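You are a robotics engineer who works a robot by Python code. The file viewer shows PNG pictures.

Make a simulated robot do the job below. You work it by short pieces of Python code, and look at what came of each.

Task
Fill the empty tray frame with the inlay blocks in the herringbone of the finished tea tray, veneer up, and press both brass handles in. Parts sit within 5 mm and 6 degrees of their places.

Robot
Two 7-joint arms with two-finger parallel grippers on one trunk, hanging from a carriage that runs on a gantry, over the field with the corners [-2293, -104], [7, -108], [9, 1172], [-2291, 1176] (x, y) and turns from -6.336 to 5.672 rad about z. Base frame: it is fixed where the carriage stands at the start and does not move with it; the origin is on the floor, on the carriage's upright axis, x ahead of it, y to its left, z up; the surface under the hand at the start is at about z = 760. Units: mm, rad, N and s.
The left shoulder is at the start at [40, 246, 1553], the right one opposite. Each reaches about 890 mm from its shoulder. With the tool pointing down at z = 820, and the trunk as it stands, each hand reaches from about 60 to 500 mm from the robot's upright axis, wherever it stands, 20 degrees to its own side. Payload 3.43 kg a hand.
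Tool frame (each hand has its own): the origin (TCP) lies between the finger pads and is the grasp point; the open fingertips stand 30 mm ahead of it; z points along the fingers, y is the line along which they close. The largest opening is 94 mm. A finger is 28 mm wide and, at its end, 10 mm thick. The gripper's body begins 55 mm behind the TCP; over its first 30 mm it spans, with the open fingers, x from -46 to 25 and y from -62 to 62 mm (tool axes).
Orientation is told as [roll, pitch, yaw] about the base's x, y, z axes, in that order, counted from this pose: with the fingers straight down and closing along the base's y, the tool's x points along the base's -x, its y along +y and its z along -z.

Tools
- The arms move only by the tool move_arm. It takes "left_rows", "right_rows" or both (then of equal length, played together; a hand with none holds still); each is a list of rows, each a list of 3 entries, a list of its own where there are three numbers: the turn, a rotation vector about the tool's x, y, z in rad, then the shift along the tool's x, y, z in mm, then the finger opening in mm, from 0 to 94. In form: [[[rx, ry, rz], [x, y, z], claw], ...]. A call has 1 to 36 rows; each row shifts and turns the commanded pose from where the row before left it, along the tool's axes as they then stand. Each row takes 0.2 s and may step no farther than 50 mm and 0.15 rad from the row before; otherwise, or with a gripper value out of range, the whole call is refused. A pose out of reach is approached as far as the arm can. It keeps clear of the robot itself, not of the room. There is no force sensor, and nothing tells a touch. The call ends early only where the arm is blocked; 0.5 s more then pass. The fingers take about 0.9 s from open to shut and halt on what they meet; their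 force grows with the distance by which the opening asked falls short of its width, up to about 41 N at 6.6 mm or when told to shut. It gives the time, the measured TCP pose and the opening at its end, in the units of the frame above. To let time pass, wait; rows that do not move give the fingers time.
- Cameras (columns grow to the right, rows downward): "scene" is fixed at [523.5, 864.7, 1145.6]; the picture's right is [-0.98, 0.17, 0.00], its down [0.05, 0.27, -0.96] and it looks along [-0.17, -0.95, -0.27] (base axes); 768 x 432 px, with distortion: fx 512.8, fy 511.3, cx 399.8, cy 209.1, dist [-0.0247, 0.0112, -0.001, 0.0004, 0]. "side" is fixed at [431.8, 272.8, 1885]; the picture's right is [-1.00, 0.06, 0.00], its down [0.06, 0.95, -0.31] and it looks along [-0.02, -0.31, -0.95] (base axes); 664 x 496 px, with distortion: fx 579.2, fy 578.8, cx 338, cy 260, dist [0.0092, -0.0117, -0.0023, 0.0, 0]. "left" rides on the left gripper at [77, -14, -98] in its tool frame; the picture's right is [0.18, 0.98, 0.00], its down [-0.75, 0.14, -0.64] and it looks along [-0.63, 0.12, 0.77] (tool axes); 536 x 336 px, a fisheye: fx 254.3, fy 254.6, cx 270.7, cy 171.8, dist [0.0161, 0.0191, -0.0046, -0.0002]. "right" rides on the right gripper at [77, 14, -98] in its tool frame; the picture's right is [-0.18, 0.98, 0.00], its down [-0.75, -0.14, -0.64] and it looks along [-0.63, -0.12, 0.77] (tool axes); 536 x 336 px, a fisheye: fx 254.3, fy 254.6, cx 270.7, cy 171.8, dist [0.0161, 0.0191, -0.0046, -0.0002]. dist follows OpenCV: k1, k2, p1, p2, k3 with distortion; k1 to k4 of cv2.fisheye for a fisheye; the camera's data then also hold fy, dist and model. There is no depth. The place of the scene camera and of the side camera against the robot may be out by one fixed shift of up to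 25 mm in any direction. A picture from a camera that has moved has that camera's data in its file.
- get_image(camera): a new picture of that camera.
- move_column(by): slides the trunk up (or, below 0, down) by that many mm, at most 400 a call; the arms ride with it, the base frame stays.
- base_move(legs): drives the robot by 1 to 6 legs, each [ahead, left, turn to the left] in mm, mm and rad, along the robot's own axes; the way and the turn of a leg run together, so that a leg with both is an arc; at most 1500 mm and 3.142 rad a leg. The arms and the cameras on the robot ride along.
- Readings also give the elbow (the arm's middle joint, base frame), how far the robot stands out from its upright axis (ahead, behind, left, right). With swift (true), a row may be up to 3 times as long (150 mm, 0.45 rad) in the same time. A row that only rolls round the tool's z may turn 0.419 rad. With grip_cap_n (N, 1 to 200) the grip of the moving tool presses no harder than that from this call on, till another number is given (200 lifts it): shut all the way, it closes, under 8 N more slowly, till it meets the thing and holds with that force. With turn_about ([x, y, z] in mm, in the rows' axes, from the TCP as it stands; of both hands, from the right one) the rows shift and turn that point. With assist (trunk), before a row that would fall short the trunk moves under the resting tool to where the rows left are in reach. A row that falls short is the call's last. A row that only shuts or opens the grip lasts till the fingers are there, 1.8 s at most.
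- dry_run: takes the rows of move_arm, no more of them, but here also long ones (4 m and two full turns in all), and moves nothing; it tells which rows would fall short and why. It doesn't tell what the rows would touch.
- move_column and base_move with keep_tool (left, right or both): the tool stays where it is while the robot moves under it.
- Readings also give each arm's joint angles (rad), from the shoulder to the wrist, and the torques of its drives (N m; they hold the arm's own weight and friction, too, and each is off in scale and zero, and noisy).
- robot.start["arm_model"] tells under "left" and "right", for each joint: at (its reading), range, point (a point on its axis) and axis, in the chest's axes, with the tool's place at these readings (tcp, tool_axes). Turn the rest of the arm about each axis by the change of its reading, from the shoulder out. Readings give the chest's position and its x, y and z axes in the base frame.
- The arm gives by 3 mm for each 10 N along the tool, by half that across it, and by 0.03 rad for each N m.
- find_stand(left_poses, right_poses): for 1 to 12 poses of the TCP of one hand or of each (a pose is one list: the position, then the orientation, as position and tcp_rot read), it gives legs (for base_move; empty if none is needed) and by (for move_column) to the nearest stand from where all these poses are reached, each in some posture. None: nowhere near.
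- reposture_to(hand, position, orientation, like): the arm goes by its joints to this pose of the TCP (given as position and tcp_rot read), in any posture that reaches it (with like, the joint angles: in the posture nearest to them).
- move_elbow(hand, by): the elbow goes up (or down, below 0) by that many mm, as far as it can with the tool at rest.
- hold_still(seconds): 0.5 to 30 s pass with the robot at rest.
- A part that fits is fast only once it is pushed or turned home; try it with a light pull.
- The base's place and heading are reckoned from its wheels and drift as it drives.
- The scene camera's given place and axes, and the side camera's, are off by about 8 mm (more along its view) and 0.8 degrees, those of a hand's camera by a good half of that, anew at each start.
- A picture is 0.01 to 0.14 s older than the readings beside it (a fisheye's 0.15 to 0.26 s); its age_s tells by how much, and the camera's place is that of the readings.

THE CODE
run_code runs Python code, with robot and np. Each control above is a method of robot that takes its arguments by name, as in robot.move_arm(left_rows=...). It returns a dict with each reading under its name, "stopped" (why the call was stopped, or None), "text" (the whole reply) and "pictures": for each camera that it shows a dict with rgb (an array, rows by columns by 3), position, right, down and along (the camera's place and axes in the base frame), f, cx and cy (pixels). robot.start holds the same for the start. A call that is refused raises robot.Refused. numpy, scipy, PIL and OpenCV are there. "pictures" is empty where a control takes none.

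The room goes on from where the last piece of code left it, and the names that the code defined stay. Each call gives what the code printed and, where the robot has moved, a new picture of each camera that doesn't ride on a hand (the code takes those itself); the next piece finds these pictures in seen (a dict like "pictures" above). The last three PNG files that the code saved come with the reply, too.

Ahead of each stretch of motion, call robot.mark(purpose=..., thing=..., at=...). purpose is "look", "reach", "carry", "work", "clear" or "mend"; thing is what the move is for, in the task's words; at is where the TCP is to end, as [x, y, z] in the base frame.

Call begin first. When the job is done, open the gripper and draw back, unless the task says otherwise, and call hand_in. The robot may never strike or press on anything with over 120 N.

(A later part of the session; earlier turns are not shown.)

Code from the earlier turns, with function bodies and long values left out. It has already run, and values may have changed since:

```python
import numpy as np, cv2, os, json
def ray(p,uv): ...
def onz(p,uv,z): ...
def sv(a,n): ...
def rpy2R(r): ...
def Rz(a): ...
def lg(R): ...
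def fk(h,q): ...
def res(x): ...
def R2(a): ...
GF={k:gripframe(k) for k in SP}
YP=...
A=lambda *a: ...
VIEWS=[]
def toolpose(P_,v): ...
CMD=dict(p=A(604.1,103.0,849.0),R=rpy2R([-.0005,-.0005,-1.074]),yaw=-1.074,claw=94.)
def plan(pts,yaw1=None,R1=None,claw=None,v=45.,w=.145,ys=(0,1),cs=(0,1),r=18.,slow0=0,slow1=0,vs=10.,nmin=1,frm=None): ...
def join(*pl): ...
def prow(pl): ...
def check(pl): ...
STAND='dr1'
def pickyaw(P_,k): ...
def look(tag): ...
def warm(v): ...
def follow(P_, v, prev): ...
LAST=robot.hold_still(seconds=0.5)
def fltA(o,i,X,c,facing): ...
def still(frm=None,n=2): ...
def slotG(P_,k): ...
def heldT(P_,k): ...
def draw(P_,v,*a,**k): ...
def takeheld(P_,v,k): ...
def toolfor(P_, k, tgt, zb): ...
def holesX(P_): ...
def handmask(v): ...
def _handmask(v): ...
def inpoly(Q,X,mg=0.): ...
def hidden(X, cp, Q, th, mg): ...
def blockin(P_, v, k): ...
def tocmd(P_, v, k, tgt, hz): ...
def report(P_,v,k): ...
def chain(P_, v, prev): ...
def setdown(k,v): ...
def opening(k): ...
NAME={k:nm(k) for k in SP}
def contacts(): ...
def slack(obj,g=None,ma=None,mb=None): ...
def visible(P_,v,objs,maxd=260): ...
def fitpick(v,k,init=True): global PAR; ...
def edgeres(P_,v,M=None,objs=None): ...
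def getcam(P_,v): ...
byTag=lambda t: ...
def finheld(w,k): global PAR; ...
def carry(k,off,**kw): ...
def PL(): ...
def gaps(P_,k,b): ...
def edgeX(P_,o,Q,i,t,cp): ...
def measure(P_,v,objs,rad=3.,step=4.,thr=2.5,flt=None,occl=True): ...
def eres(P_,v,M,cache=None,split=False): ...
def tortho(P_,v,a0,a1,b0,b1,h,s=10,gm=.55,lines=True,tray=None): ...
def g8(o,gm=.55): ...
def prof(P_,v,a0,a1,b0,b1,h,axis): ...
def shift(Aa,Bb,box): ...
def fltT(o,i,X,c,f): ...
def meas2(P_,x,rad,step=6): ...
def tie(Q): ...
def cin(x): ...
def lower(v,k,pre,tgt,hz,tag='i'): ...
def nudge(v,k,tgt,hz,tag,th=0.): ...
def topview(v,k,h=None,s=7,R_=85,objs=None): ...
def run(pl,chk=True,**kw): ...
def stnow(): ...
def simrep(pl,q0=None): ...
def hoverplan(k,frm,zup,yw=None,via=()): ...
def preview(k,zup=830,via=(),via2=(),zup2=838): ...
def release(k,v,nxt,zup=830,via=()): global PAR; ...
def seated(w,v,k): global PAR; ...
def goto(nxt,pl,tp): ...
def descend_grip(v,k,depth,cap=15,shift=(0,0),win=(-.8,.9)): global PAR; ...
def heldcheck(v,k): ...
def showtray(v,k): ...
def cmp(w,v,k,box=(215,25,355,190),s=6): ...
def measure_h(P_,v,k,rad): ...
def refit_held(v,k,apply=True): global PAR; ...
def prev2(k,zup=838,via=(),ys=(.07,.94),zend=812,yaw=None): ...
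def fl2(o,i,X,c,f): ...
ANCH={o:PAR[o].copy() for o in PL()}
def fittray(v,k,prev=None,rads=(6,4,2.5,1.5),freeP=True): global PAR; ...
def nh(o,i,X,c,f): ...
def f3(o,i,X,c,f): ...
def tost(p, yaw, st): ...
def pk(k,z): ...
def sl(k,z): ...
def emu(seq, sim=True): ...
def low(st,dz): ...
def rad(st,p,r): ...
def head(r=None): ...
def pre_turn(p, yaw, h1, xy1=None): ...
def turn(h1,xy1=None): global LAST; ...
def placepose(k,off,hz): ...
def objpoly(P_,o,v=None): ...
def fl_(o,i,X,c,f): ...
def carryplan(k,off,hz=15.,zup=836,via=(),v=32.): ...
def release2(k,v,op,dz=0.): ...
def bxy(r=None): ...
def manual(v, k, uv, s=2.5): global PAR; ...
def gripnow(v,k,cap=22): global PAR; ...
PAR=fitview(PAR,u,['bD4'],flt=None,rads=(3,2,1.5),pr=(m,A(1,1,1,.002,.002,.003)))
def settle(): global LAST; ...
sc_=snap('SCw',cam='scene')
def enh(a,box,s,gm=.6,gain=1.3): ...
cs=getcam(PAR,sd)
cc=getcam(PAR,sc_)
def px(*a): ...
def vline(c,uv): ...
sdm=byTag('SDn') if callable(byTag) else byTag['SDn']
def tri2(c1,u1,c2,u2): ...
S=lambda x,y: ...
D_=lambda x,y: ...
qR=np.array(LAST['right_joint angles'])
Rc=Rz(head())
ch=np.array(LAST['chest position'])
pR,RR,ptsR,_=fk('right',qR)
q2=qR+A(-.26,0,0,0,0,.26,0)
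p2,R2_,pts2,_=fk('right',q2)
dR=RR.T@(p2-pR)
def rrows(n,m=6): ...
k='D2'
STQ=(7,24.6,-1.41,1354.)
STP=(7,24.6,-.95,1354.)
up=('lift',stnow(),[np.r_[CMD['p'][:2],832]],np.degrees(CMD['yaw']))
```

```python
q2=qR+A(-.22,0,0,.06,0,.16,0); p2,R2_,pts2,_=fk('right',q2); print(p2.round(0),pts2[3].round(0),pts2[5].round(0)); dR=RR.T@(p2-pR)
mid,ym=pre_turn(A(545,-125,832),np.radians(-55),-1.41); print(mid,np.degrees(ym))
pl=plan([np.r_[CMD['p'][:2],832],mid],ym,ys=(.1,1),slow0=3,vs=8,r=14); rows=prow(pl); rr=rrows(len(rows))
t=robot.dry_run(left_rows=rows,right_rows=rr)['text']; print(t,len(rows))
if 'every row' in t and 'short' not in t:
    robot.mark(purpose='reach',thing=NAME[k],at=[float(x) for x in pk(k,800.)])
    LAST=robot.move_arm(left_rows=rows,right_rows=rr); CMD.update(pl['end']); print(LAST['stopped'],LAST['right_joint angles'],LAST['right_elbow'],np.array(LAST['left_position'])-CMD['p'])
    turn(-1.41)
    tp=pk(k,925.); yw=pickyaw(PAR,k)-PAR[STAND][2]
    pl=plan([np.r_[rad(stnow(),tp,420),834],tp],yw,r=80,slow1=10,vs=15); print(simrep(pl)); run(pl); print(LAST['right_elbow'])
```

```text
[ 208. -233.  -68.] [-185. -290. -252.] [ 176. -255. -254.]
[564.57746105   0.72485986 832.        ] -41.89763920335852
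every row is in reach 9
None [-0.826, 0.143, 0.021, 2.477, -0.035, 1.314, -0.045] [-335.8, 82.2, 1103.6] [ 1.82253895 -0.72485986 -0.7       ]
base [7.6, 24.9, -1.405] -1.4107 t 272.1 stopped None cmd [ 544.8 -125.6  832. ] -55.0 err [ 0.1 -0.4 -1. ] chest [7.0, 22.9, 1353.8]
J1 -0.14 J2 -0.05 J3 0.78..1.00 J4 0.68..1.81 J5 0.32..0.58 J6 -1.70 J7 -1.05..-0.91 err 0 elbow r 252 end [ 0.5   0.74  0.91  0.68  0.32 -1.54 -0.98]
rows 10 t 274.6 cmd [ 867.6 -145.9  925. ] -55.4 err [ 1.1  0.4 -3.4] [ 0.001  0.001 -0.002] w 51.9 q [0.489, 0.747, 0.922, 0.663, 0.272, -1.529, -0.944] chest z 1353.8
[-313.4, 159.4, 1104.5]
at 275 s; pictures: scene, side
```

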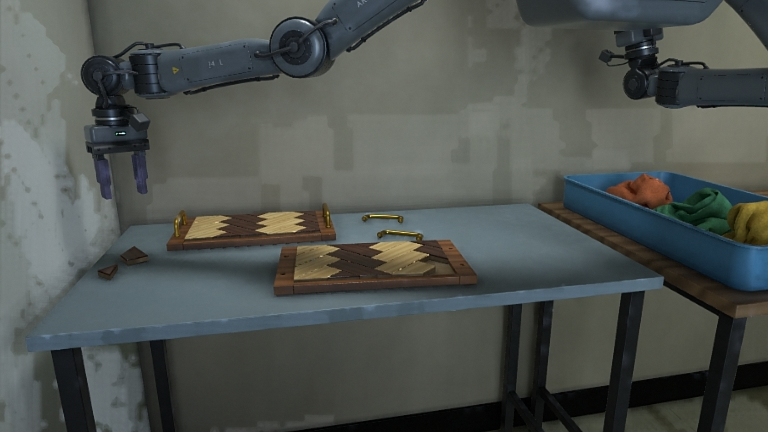

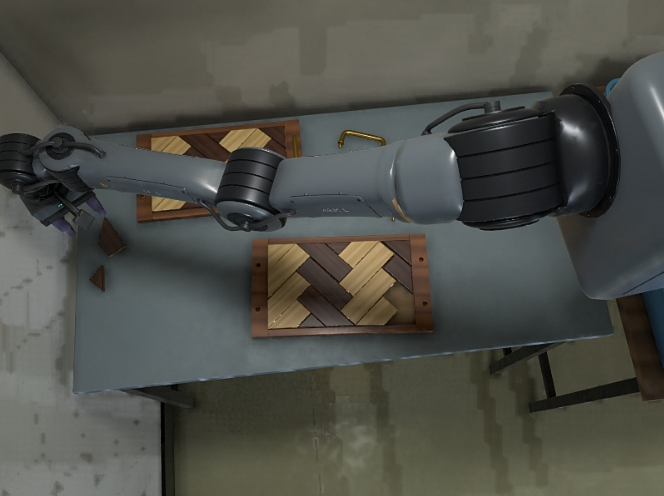

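```python
def column(by):
    global LAST
    z0=LAST['chest position'][2]; LAST=robot.move_column(by=float(by)); CMD['p']=CMD['p']+[0,0,by]
    print('column',LAST['stopped'],'t',LAST['t'],'chest',LAST['chest position'],'dz',round(LAST['chest position'][2]-z0,1),'err',(np.array(LAST['left_position'])-CMD['p']).round(1))
    if LAST['stopped']: print(LAST['text']); raise RuntimeError('column stopped')
column(-109); settle(); v=look(k+'a'); fitpick(v,k); sv(draw(PAR,v,v['objs'],v['M'],s=2.5),'b.png'); print(np.degrees(pickyaw(PAR,k)),np.degrees(PAR['b'+k][2]+GF[k][1]))
```

```text
column None t 276.5 chest [6.5, 25.3, 1245.2] dz -108.6 err [ 1.7 -0.3 -3.1]
D2 seen {'bD2': (62, 0.21), 'bD1': (55, 0.08)} tool-cmd [-0.12  0.44 -1.18] rpy [-0.0006  0.0001] sd z 0.2
-55.1892926056267 304.8107073943733
at 277 s; pictures: scene, side, b.png
```

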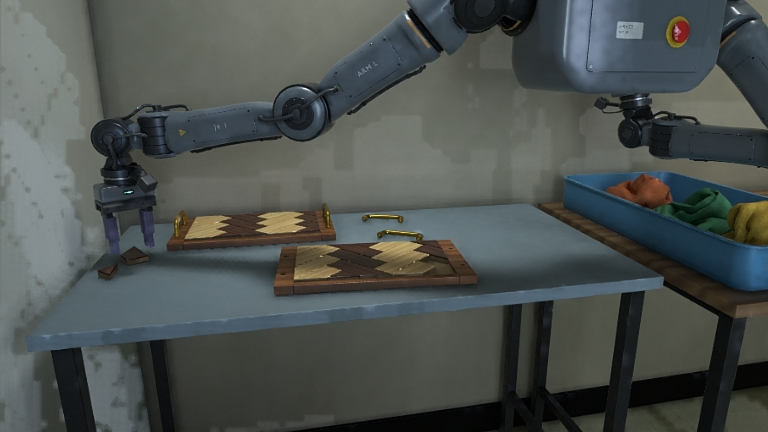

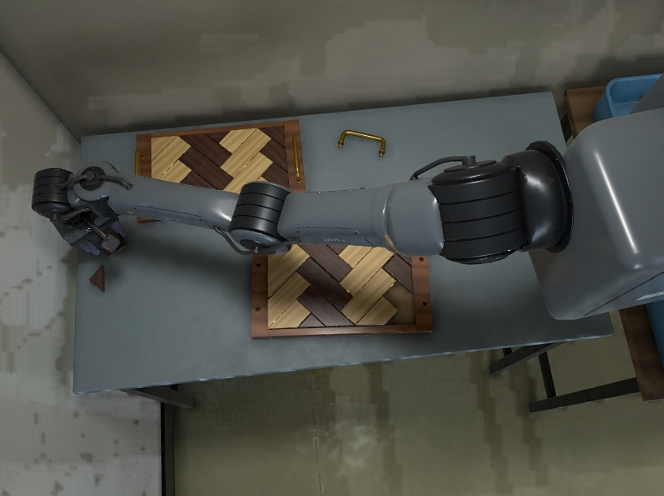

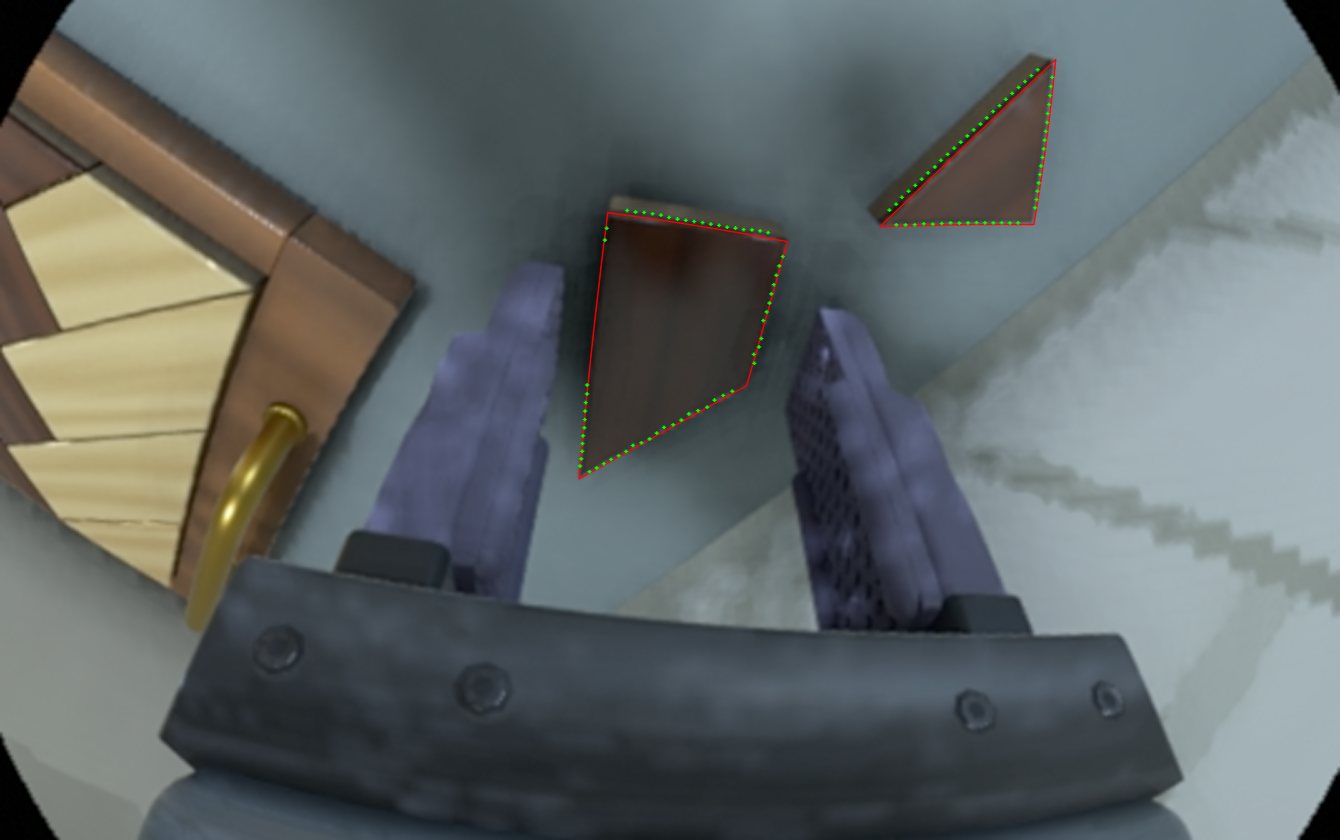

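```python
w=descend_grip(v,k,3.7,cap=22,win=(-.9,1.0))
```

```text
move [  0.11  -0.57 -14.72] 0.47
rows 6 t 278.3 cmd [ 867.7 -146.5  801.3] -55.0 err [ 1.3  0.4 -2.8] [-0.    -0.    -0.002] w 51.9 q [0.518, 0.759, 0.92, 0.583, 0.305, -1.468, -0.972] chest z 1245.2
depth 3.92
rows 1 t 279.6 cmd [ 867.7 -146.5  801.3] -55.0 err [ 1.2  0.4 -2.9] [-0.    -0.    -0.002] w 37.8 q [0.518, 0.759, 0.92, 0.583, 0.305, -1.468, -0.972] chest z 1245.2
block moved [-0.071 -0.242  0.006]
held D2 [-0.71 -0.4  26.52] depth 3.48
held [-0.713 -0.367 26.545  0.     0.001 -0.   ] depth 3.46
   hD2 [(0, 19, 's', -0.03), (1, 1, 's', 0.34), (2, 19, 'F', -0.0), (3, 1, 's', 0.02)]
at 280 s; pictures: scene, side, a.png
```

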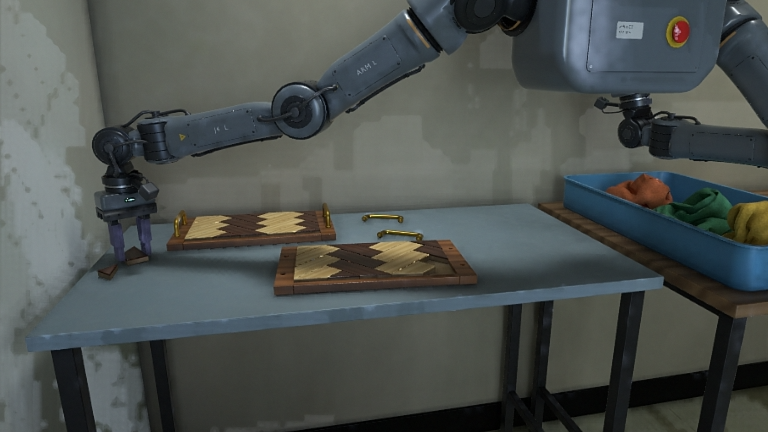

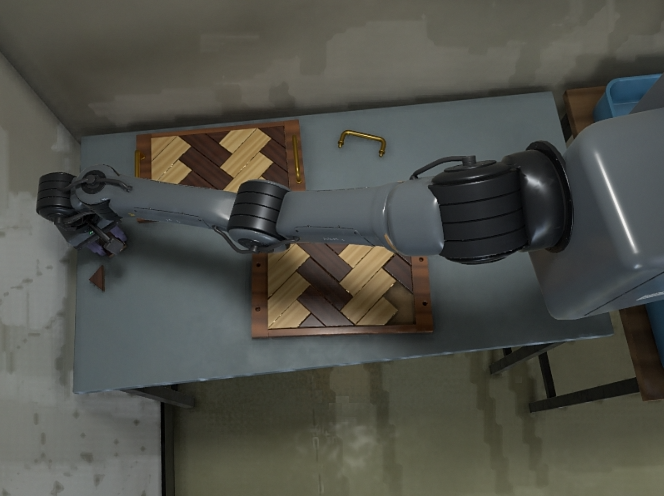

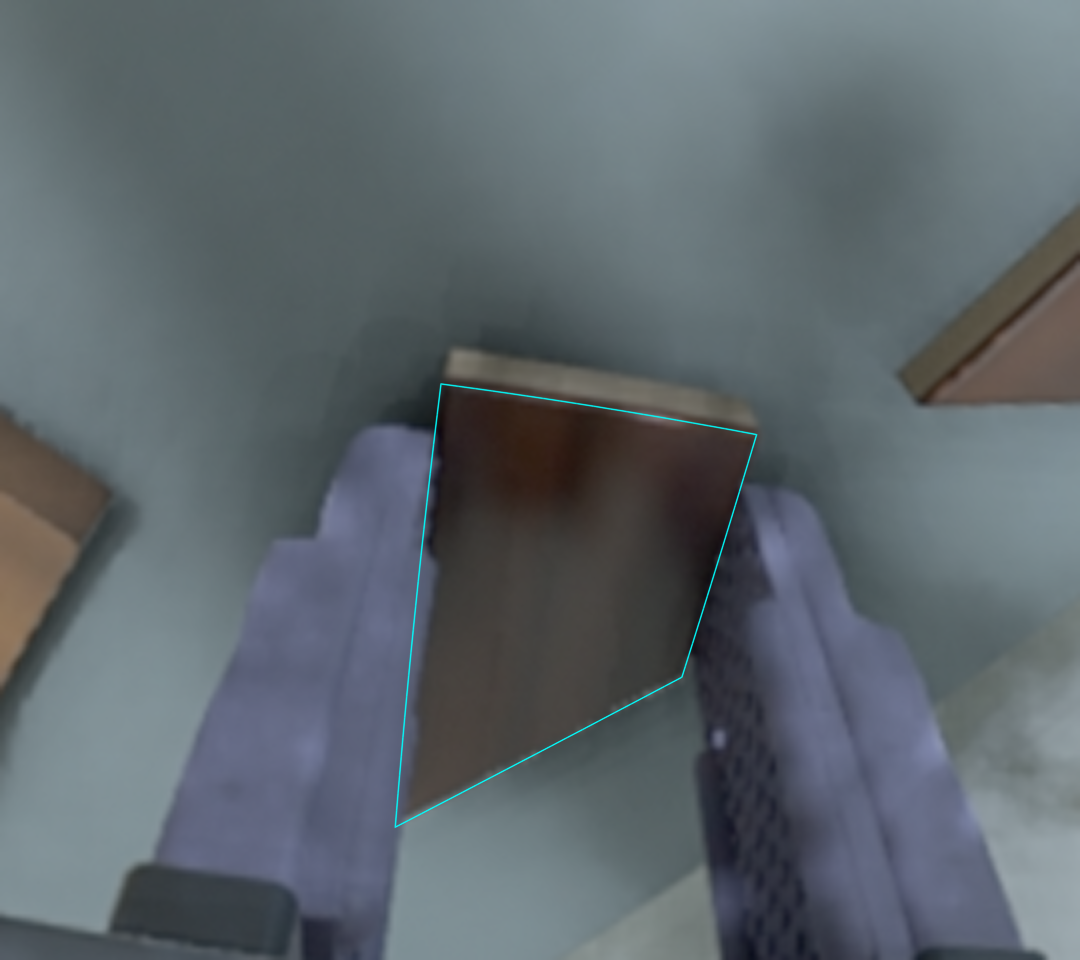

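```python
tp,yw=placepose(k,A(.9,.5),19.)
p_=np.r_[rad(stnow(),CMD['p'],585),831]
pl=plan([np.r_[CMD['p'][:2],829],p_],slow0=8,vs=7,v=22,r=14); t=check(pl); print(t,simrep(pl))
if 'every row' in t:
    robot.mark(purpose='carry',thing=NAME[k],at=[float(x) for x in tp-[0,0,14]])
    run(pl,chk=False)
    if LAST['left_gripper_width']>36.5:
        LAST=robot.move_column(by=109.,keep_tool='left'); print(LAST['text'][:600]); print(np.array(LAST['left_position'])-CMD['p'],lg(rpy2R(LAST['left_tcp_rot'])@CMD['R'].T),LAST['chest position'])
        p1,y1=pre_turn(tp,yw,-.95); print(tp,np.degrees(yw),p1,np.degrees(y1))
        pl=plan([np.r_[p1[:2],833],p1],y1,ys=(.0,.97),slow1=3,vs=7,v=30,w=.125,r=8); print(check(pl),len(pl['ps']),simrep(pl))
```

```text
every row is in reach J1 0.31 J2 0.58 J3 0.90..0.93 J4 0.60..1.08 J5 0.31..0.44 J6 -1.75 J7 -1.04..-0.97 err 0 elbow r 474 end [ 0.31  0.58  0.93  1.08  0.44 -1.75 -1.04]
rows 6 t 281.3 cmd [ 818.6 -132.6  831. ] -55.0 err [1.7 0.1 0.8] [-0.001  0.002 -0.002] w 37.8 q [0.298, 0.583, 0.944, 1.084, 0.426, -1.744, -1.028] chest z 1245.2
t: 283.6
left_position: [820.6, -132.1, 828.9]
left_tcp_rot: [0.0, 0.0, -0.962]
left_gripper_width: 37.8
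left_joint angles: [0.387, 0.588, 1.035, 0.71, 0.346, -1.389, -1.023]
left_joint torques: [8.61, 19.14, -0.16, 8.86, 0.01, -0.18, 0.08]
left_elbow: [482.8, -56.0, 1111.1]
right_position: [-190.4, -216.8, 1285.2]
right_tcp_rot: [-3.018, -0.179, 1.791]
right_gripper_width: 93.9
right_joint angles: [-0.826, 0.145, 0.019, 2.473, -0.033, 1.318, -0.045]
right_joint torques: [-4.19, 1.32, 0.5, 9.1, 0.35, 0.46, -0.35]
right_elbow: [-313.1, 159.8, 1104.1]
trunk travel left (down, up): [-507.0, 274.0
[ 2.00506431  0.49126039 -2.1       ] [-0.         -0.         -0.00248835] [8.3, 24.5, 1354.0]
[299.92900248   1.74419019 829.14561871] 133.3100616786821 [ 259.35901214 -125.61553681  829.14561871] 106.89537101414535
every row is in reach 27 J1 -0.53 J2 0.12 J3 -0.58..1.02 J4 0.82..2.16 J5 0.41..1.45 J6 -1.82 J7 -1.00..2.49 err 0 elbow r 300 end [-0.49  0.32 -0.56  2.15  1.44 -1.55  2.47]
at 284 s; pictures: scene, side
```

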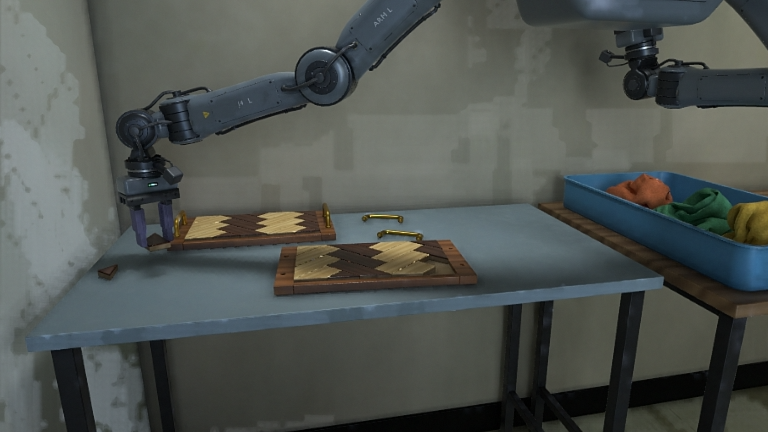

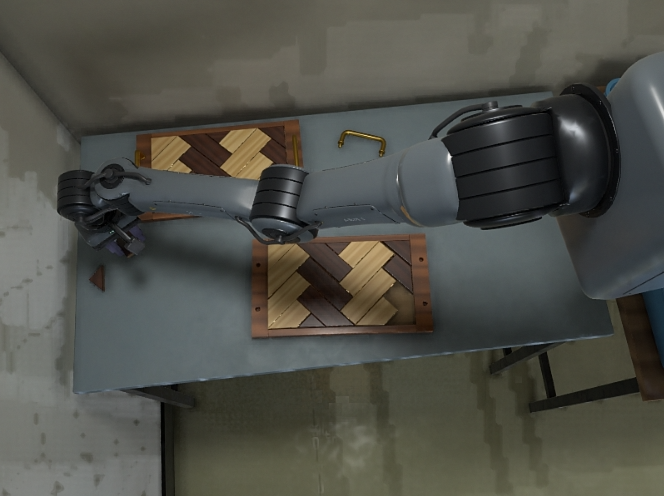

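```python
run(pl,chk=False)
if LAST['left_gripper_width']>36.5:
    turn(-.95); settle(); print(LAST['left_gripper_width'])
    v=look(k+'h'); fittray(v,k); heldcheck(v,k); showtray(v,k)
```

```text
rows 26 t 289.3 cmd [ 259.4 -125.6  829.1] 106.9 err [ 2.  -1.7  2.7] [-0.001  0.004 -0.002] w 37.8 q [-0.565, 0.251, -0.456, 2.171, 1.239, -1.525, 2.55] chest z 1353.7
base [7.2, 25.0, -0.951] -0.9508 t 291.2 stopped None cmd [299.6   1.4 829.1] 133.3 err [2.9 0.5 2.7] chest [8.1, 24.4, 1353.7]
37.8
D2h sd [0.1805, 0.1622, 0.1021, 0.0013, 0.0014, 0.0011]
   out [(0, 24, 's', 0.06), (2, 45, 's', 0.01), (3, 44, 's', -0.01)]
   pD8 [(2, 1, 's', 0.6), (3, 20, 's', 0.02)]
   pL3 [(3, 2, 's', -0.06)]
   pL2 [(1, 2, 'F', -0.03), (3, 17, 's', -0.01)]
   pL1 [(0, 21, 's', 0.02), (1, 2, 's', -0.08)]
   pD4 [(0, 20, 's', -0.01), (1, 19, 's', -0.02)]
   pD3 [(0, 11, 's', -0.0)]
   placed {'pD8': [2.91, 0.74, 0.6], 'pL3': [3.34, -0.14, 0.6], 'pL2': [2.68, -0.68, 0.09], 'pL1': [3.55, 1.29, -0.9], 'pD4': [-1.41, -0.28, 0.41], 'pD3': [0.01, -1.47, -0.21]}
D2 off slot [ 4.05 -0.11] deg -0.35 h 21.42 tilt [ 0.004  -0.0069] | tool-cmd [ 3.68 -0.61  2.41]
   gaps {'-a': [5.6, 5.94], '+b': [1.33], 'D3': [4.47, 4.37], 'L1': [1.21, 1.58], 'L2': [0.4, 0.09]}
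   hD2 [(0, 18, 's', -0.01), (2, 19, 'F', -0.01), (3, 1, 's', -0.21)]
at 292 s; pictures: scene, side, a.png
```

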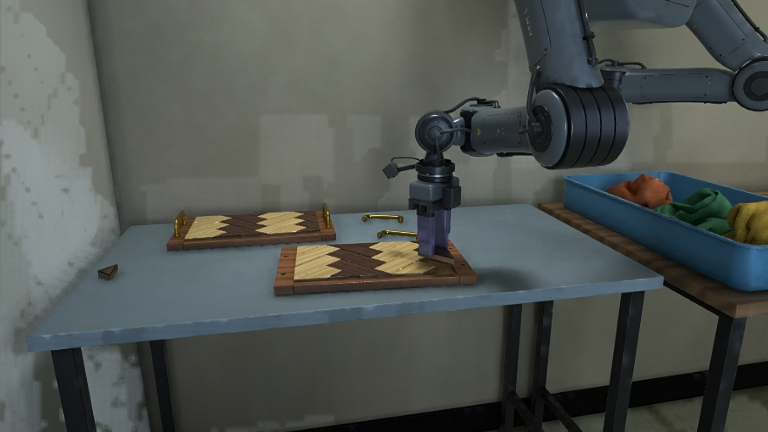

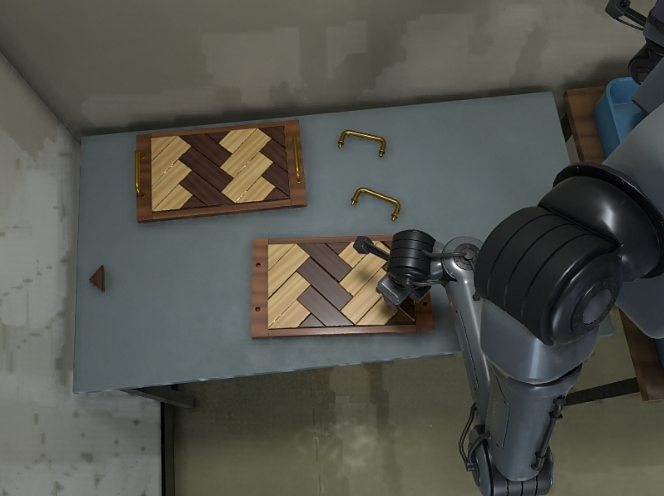

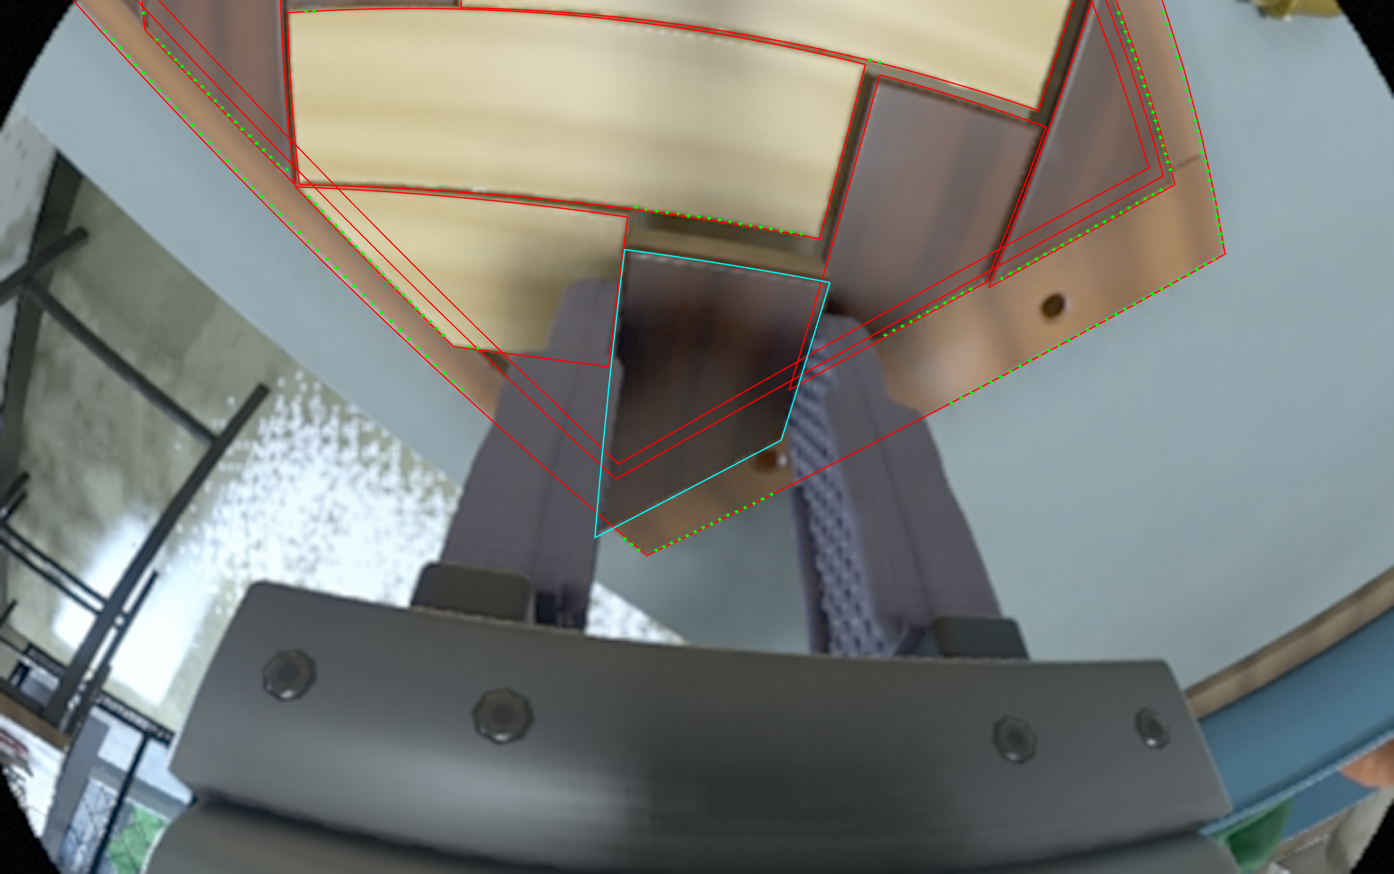

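```python
def tohover(v,k,tgt,hz,tag):
    pg,yg=tocmd(PAR,v,k,np.r_[slotG(PAR,k)+tgt,0],hz); print('move',(pg-CMD['p']).round(2),round(np.degrees(yg-CMD['yaw']),2))
    pl=plan([np.r_[pg[:2],pg[2]+2.5],pg],yg,ys=(0,.5),v=4,r=2); run(join(pl,still(pl['end'],3))); w=look(k+tag); fittray(w,k,v); return w
v=tohover(v,k,A(.8,-.3),14.,'h2'); heldcheck(v,k)
```

```text
move [-3.25 -0.11 -7.42] 0.35
rows 7 t 293.2 cmd [296.3   1.3 821.7] 133.6 err [2.  0.6 3.4] [ 0.003  0.006 -0.001] w 37.8 q [-0.567, 0.222, -0.452, 2.147, 1.241, -1.503, 2.539] chest z 1353.7
D2h2 sd [0.157, 0.146, 0.0961, 0.0012, 0.0012, 0.001]
   out [(0, 23, 's', 0.06), (2, 46, 's', 0.03), (3, 46, 's', 0.01)]
   pD8 [(3, 21, 's', 0.02)]
   pL3 [(3, 2, 's', -0.06)]
   pL2 [(3, 18, 's', 0.02)]
   pL1 [(0, 22, 's', -0.0), (1, 5, 's', 0.09), (2, 4, 'F', -0.05)]
   pD4 [(0, 21, 's', -0.0), (1, 19, 's', -0.01)]
   pD3 [(0, 11, 's', 0.02)]
   placed {'pD8': [2.8, 0.67, 0.55], 'pL3': [3.41, -0.21, 0.63], 'pL2': [2.8, -0.8, 0.03], 'pL1': [3.64, 1.33, -0.96], 'pD4': [-1.4, -0.29, 0.39], 'pD3': [0.03, -1.47, -0.17]}
D2 off slot [-0.13 -0.32] deg 0.18 h 14.13 tilt [ 0.0043 -0.0072] | tool-cmd [ 2.76 -0.61  2.54]
   gaps {'-a': [1.26, 1.43], '+b': [1.78], 'D3': [1.22, 1.46], 'L1': [4.18, 4.97], 'L2': [3.13, 3.23]}
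   hD2 [(0, 19, 's', -0.01), (2, 19, 'F', 0.01), (3, 1, 's', 0.04)]
at 293 s; pictures: scene, side
```

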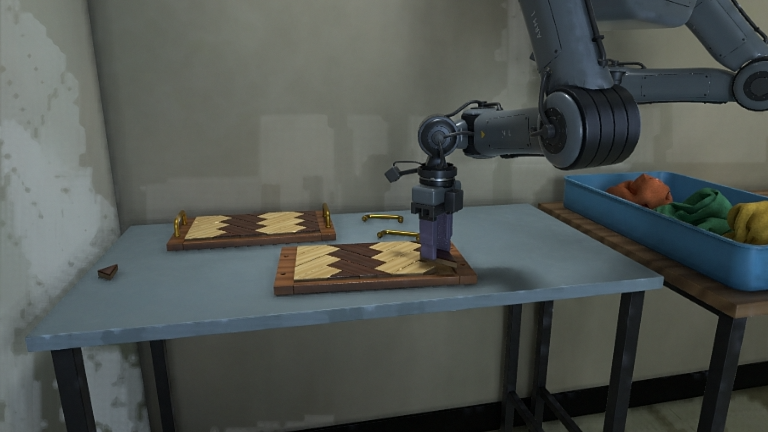

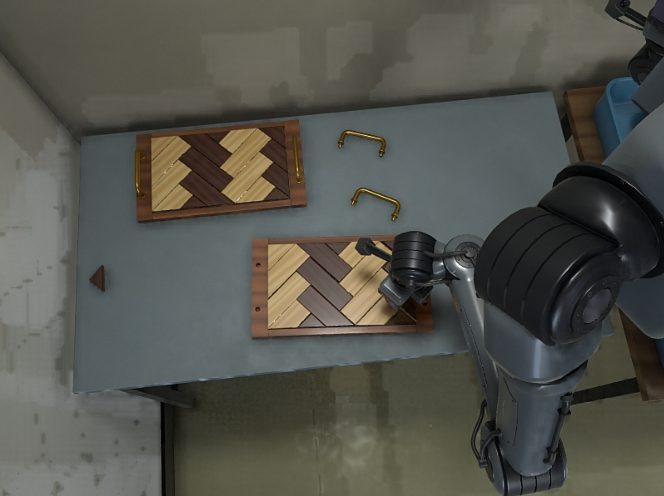

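```python
v=lower(v,k,A(.5,-.3),A(-.6,-1.6),4.1); heldcheck(v,k); showtray(v,k)
```

```text
move [ -0.5   -1.27 -10.03] -0.18
rows 9 t 295.1 cmd [295.8   0.1 811.7] 133.4 err [1.6 0.5 2.6] [ 0.002  0.005 -0.005] w 37.8 q [-0.581, 0.129, -0.387, 2.114, 1.21, -1.459, 2.463] chest z 1353.7
D2i sd [0.1489, 0.1407, 0.082, 0.0011, 0.0012, 0.001]
   out [(0, 23, 's', 0.07), (2, 45, 's', 0.02), (3, 47, 's', -0.01)]
   pD8 [(3, 22, 's', -0.01)]
   pL3 [(3, 3, 's', -0.07)]
   pL2 [(1, 6, 'F', -0.03), (3, 19, 's', -0.03)]
   pL1 [(0, 23, 's', 0.03), (1, 6, 's', 0.01), (2, 2, 'F', -0.46)]
   pD4 [(0, 22, 's', -0.01), (1, 20, 's', -0.0)]
   pD3 [(0, 11, 's', 0.08)]
   placed {'pD8': [2.8, 0.7, 0.51], 'pL3': [3.31, -0.1, 0.6], 'pL2': [2.83, -0.83, 0.22], 'pL1': [3.66, 1.35, -1.02], 'pD4': [-1.31, -0.35, 0.41], 'pD3': [-0.95, -1.47, -0.01]}
D2 off slot [-0.42 -2.33] deg -0.23 h 4.39 tilt [ 0.0052 -0.0062] | tool-cmd [ 2.95 -1.32  2.84]
   gaps {'-a': [1.14, 1.36], '+b': [3.61], 'D3': [0.58, 0.42], 'L1': [5.97, 6.52], 'L2': [2.28, 1.98]}
   hD2 [(0, 17, 's', 0.03), (1, 1, 's', 0.92), (2, 19, 'F', 0.11), (3, 1, 's', -0.12)]
at 295 s; pictures: scene, side, a.png
```

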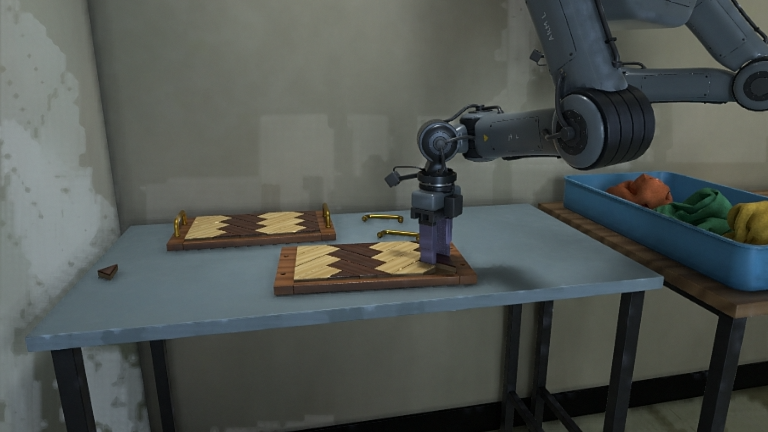

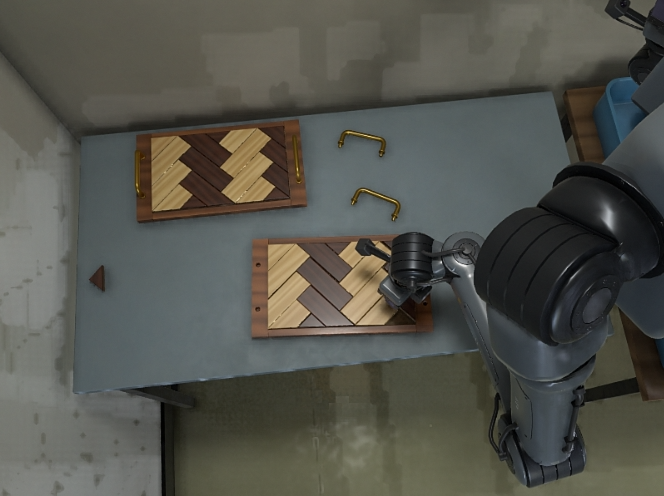

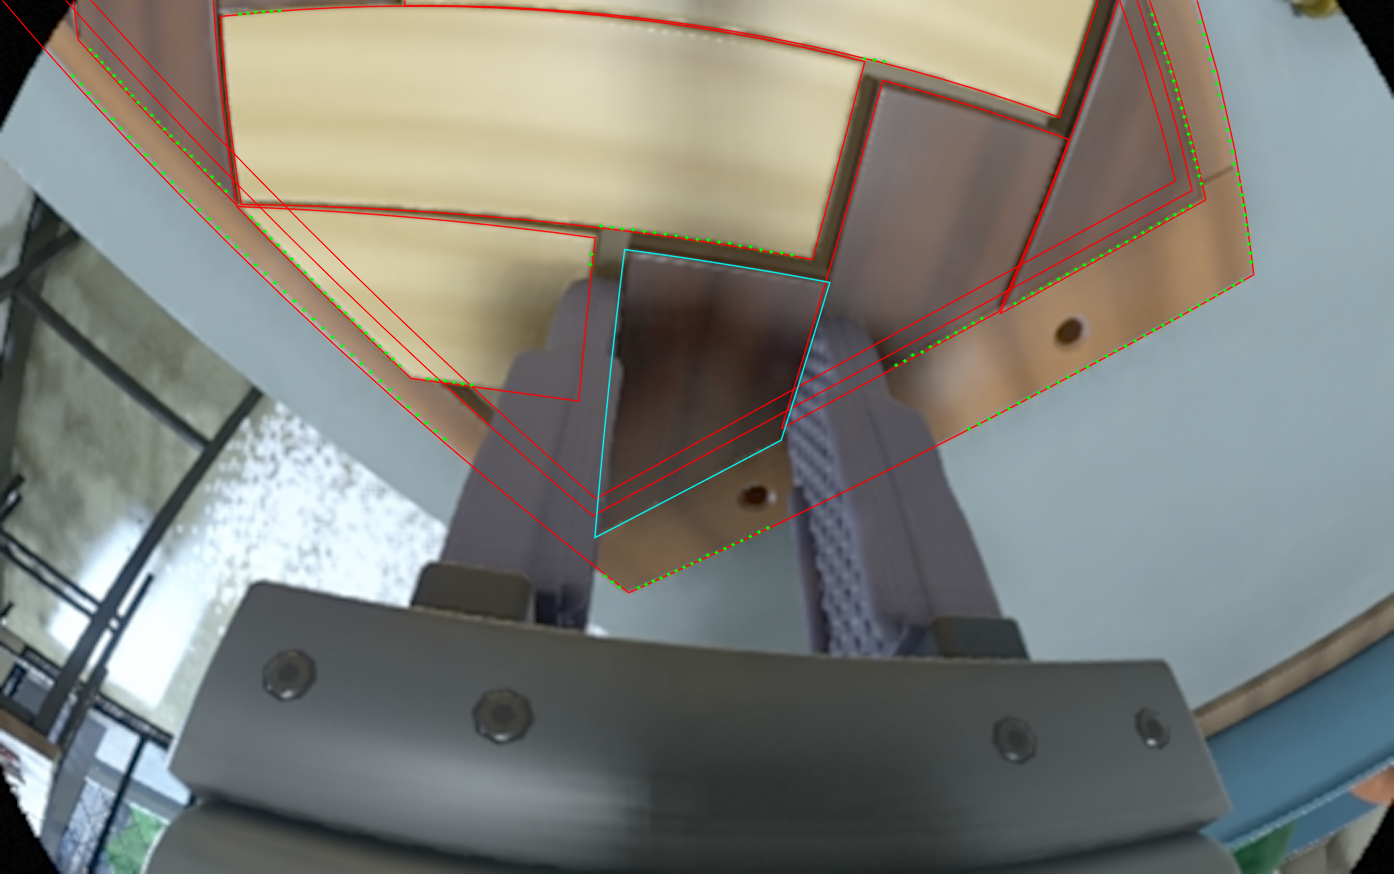

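```python
w=release2(k,v,46.)
ANCH['pD3']=np.r_[slotG(PAR,'D3')+A(-.7,-1.9),0]; PAR['pD3']=ANCH['pD3'].copy(); ANCH['pL1']=np.r_[slotG(PAR,'L1')+A(3.7,1.1),-.016]
up=('lift',stnow(),[np.r_[CMD['p'][:2],832]],np.degrees(CMD['yaw']))
for yp in [(96,0)]:
  emu([up,('D1 pick',STQ,[A(545,-110,832),np.r_[rad(STQ,pk('D1',0),420),834],pk('D1',935),pk('D1',918)],yp[0]),('D1 back',STQ,[pk('D1',950),np.r_[rad(STQ,pk('D1',0),590),950],np.r_[rad(STQ,pk('D1',0),590),832]],yp[0]),('D1 place',STQ,[A(520,-130,833),A(380,-150,833),A(285,-90,833)],yp[1]-26)]); print()
print(pre_turn(sl('D1',830),0,-.95), tost(sl('D1',830),0,STP), np.r_[R2(-.46)@(sl('D1',830)[:2]-A(7,24.6))+A(7,24.6)])
```

```text
rows 1 t 295.9 cmd [295.8   0.1 811.7] 133.4 err [1.5 0.4 2.6] [ 0.002  0.005 -0.005] w 46.2 q [-0.581, 0.129, -0.387, 2.114, 1.208, -1.459, 2.463] chest z 1353.7
seated D2 [-0.12 -3.82] -0.22 moved [ 0.293 -1.49   0.   ]
   pD2 [(0, 14, 's', -0.13), (2, 1, 'F', -0.15), (3, 25, 's', -0.0)]
   gaps {'-a': [1.43, 1.64], '+b': [5.1], 'D3': [-0.27, -0.42], 'L1': [6.81, 7.37], 'L2': [1.02, 0.72]}
lift      n 2 J1 -0.54 J2 0.31 J4 2.17 J5 1.28 J6 -1.53 J7 2.61..2.61 e0 [-0.54  0.31 -0.54  2.17  1.28 -1.53  2.61] 1 ok
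D1 pick   n 18 J1 -0.59 J2 -0.04 J4 0.44 J5 1.27 J6 -1.73 J7 1.22..2.48 e0 [ 0.52  0.88  1.03  0.44  0.47 -1.41  1.38] 4 ok
D1 back   n 7 J1 0.30 J2 0.65 J4 0.53 J5 0.77 J6 -1.66 J7 1.17..1.34 e0 [ 0.4   0.68  1.18  0.59  0.59 -1.31  1.24] 7 ok
D1 place  n 19 J1 -0.84 J2 -0.16 J4 0.76 J5 0.79 J6 -1.70 J7 0.44..1.17 e0 [-0.84 -0.03 -0.05  2.27  0.4  -1.42  0.57] 10 ok

(array([301.90988493,  41.85558158, 830.        ]), np.float64(-0.0003375920183097403)) (array([303.22121634,  41.55978831, 829.7       ]), -0.0010000000000000009) [278.95406051 -90.77135345]
at 296 s; pictures: scene, side, a.png
```

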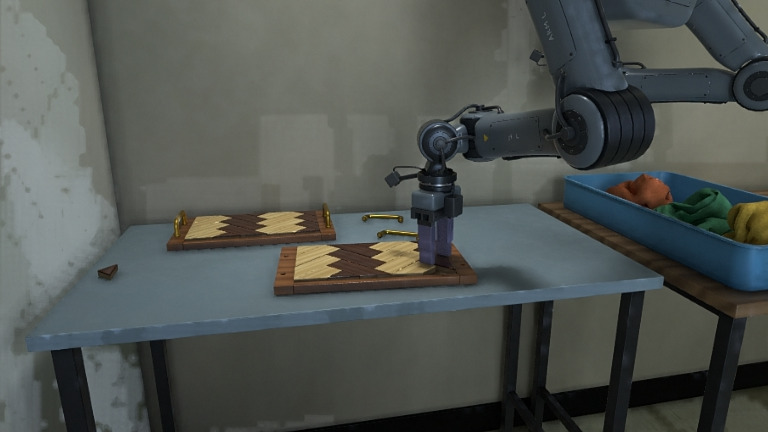

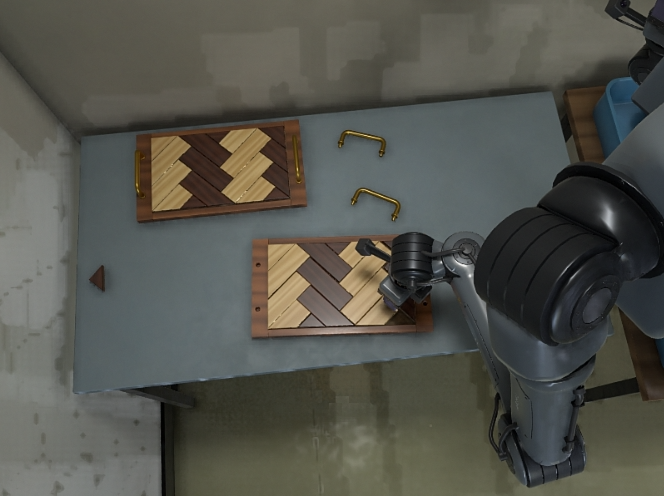

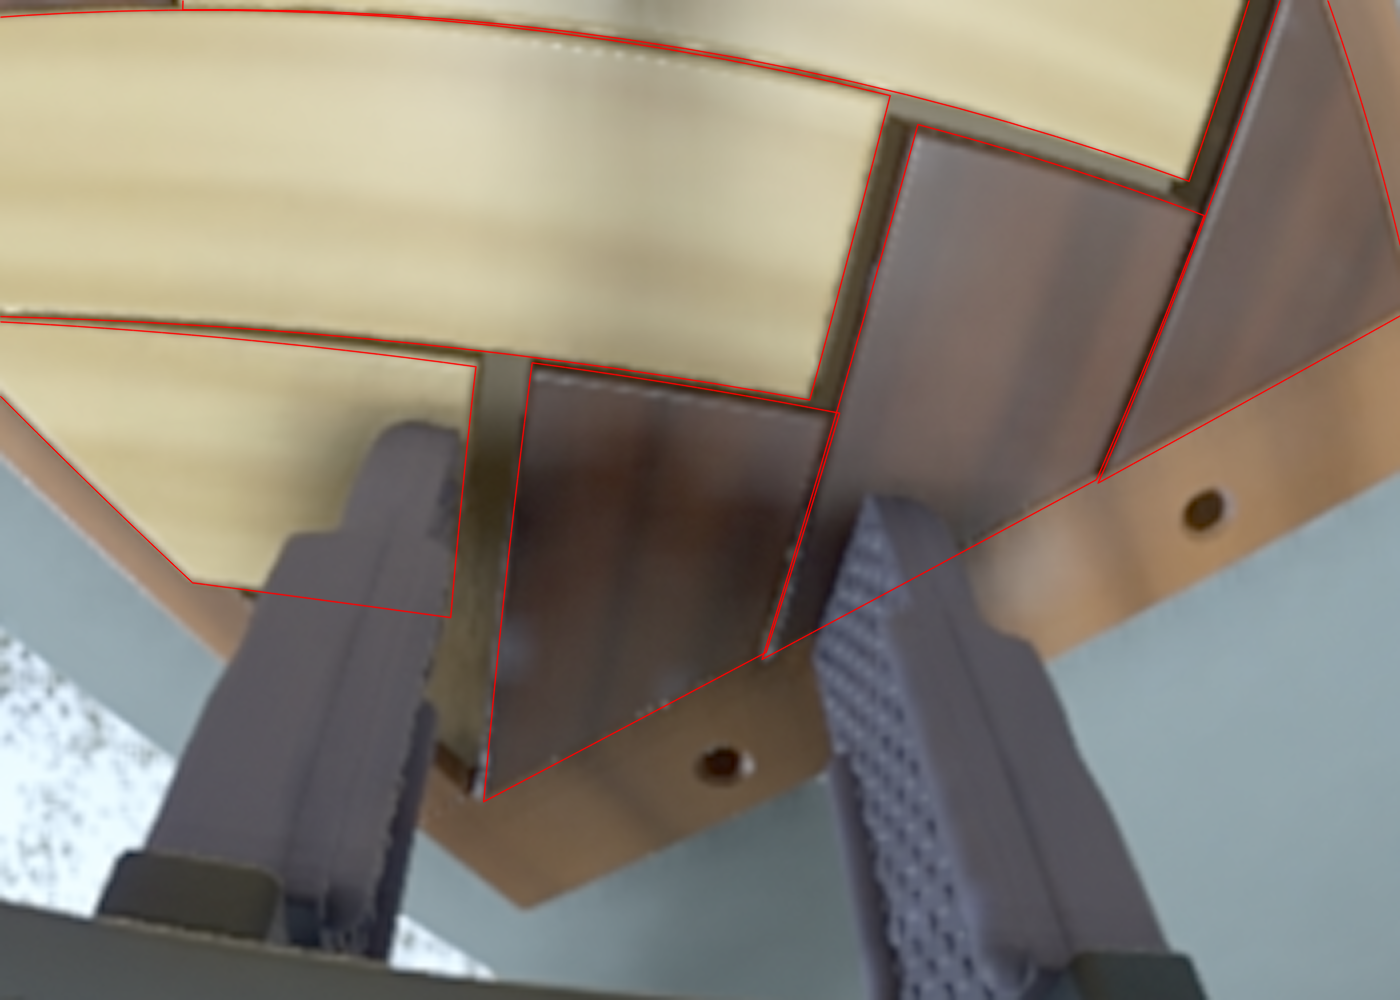

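```python
ANCH['pD2']=np.r_[slotG(PAR,'D2')+A(-.3,-3.1),-.004]; PAR['pD2']=ANCH['pD2'].copy()
CMD['p']=CMD['p']+A(2,0,2.5)
k='D1'; YP[k]=(96,0)
mid,ym=pre_turn(A(500,-125,832),np.radians(100),-1.41); print(mid,np.degrees(ym))
pl=plan([np.r_[CMD['p'][:2],832],mid],ym,ys=(.1,1),slow0=3,vs=8,r=14); t=check(pl); print(t,simrep(pl))
if 'every row' in t:
    robot.mark(purpose='reach',thing=NAME[k],at=[float(x) for x in pk(k,800.)])
    run(pl,chk=False); turn(-1.41)
    tp=pk(k,935.)-[8,0,0]; yw=pickyaw(PAR,k)-PAR[STAND][2]
    pl=plan([np.r_[rad(stnow(),tp,420),834],tp],yw,r=80,slow1=12,vs=10); print(simrep(pl)); run(pl); print(LAST['left_position'])
```

```text
[515.28769508 108.65828561 832.        ] 126.33671597817141
every row is in reach J1 -0.59 J2 -0.03 J3 -0.48..0.47 J4 1.91..2.17 J5 1.06..1.26 J6 -1.72 J7 1.64..2.56 err 0 elbow r 257 end [-0.3  -0.01  0.47  1.91  1.06 -1.72  1.64]
rows 8 t 298.0 cmd [515.3 108.7 832. ] 126.3 err [3.5 0.3 1.9] [0.001 0.004 0.003] w 46.2 q [-0.286, -0.024, 0.508, 1.911, 0.981, -1.714, 1.686] chest z 1353.9
base [3.8, 25.9, -1.402] -1.4019 t 299.7 stopped None cmd [ 501.3 -121.   832. ] 100.5 err [ 3.2 -1.2 -0.2] chest [8.3, 24.5, 1353.9]
J1 -0.27 J2 -0.03 J3 0.57..1.05 J4 0.65..1.89 J5 0.51..0.97 J6 -1.72 J7 1.28..1.63 err 0 elbow r 253 end [ 0.44  0.81  1.01  0.65  0.51 -1.54  1.36]
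rows 13 t 302.7 cmd [885.2 -70.6 935. ] 95.4 err [ 3.9 -0.2 -0.5] [0.003 0.001 0.007] w 46.2 q [0.473, 0.836, 1.002, 0.583, 0.497, -1.508, 1.375] chest z 1353.9
[889.1, -70.8, 934.5]
at 303 s; pictures: scene, side
```

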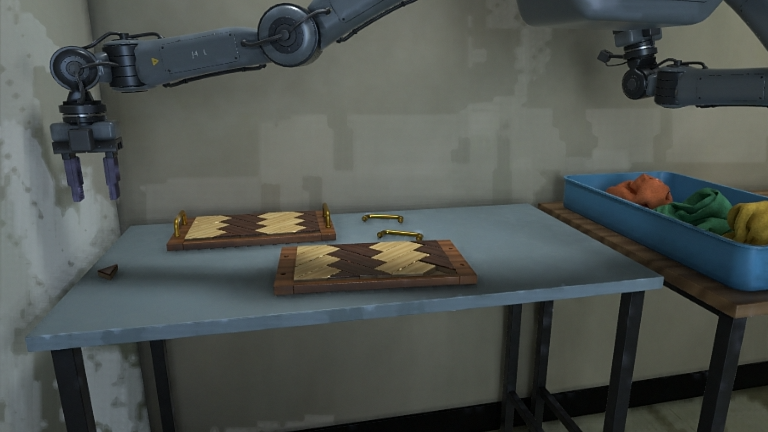

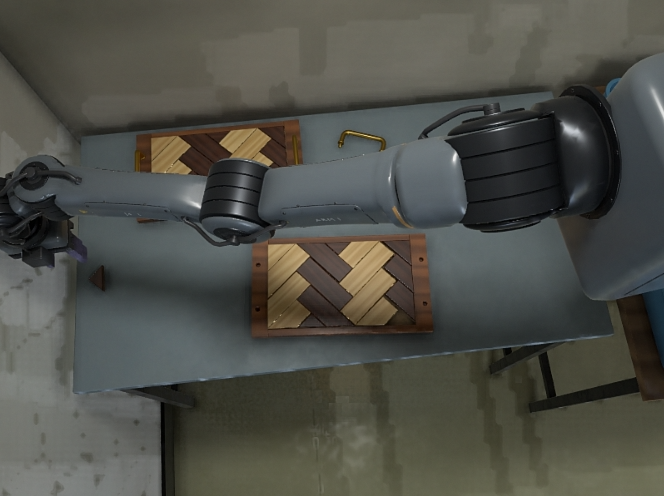

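```python
column(-120); settle(); v=look(k+'a'); fitpick(v,k); edgeres(PAR,v); sv(draw(PAR,v,v['objs'],v['M'],s=2.5),'b.png'); print(np.degrees(pickyaw(PAR,k)),np.degrees(PAR['b'+k][2]+GF[k][1]),toolpose(PAR,v)[0],PAR['bD1'])
```

```text
column None t 304.7 chest [6.8, 24.5, 1236.9] dz -117.0 err [ 4.5 -0.6  0.2]
D1 seen {'bD1': (50, 0.17)} tool-cmd [ 3.01 -0.37  1.78] rpy [-0.0011 -0.0037] sd z 0.42
   bD1 [(0, 16, 'F', -0.0), (1, 14, 's', 0.01), (2, 20, 's', -0.03)]
95.35054739776966 275.3505473977697 [888.70946255 -71.47927655 816.78192248] [893.73179913 -71.13742946   1.664181  ]
at 305 s; pictures: scene, side, b.png
```

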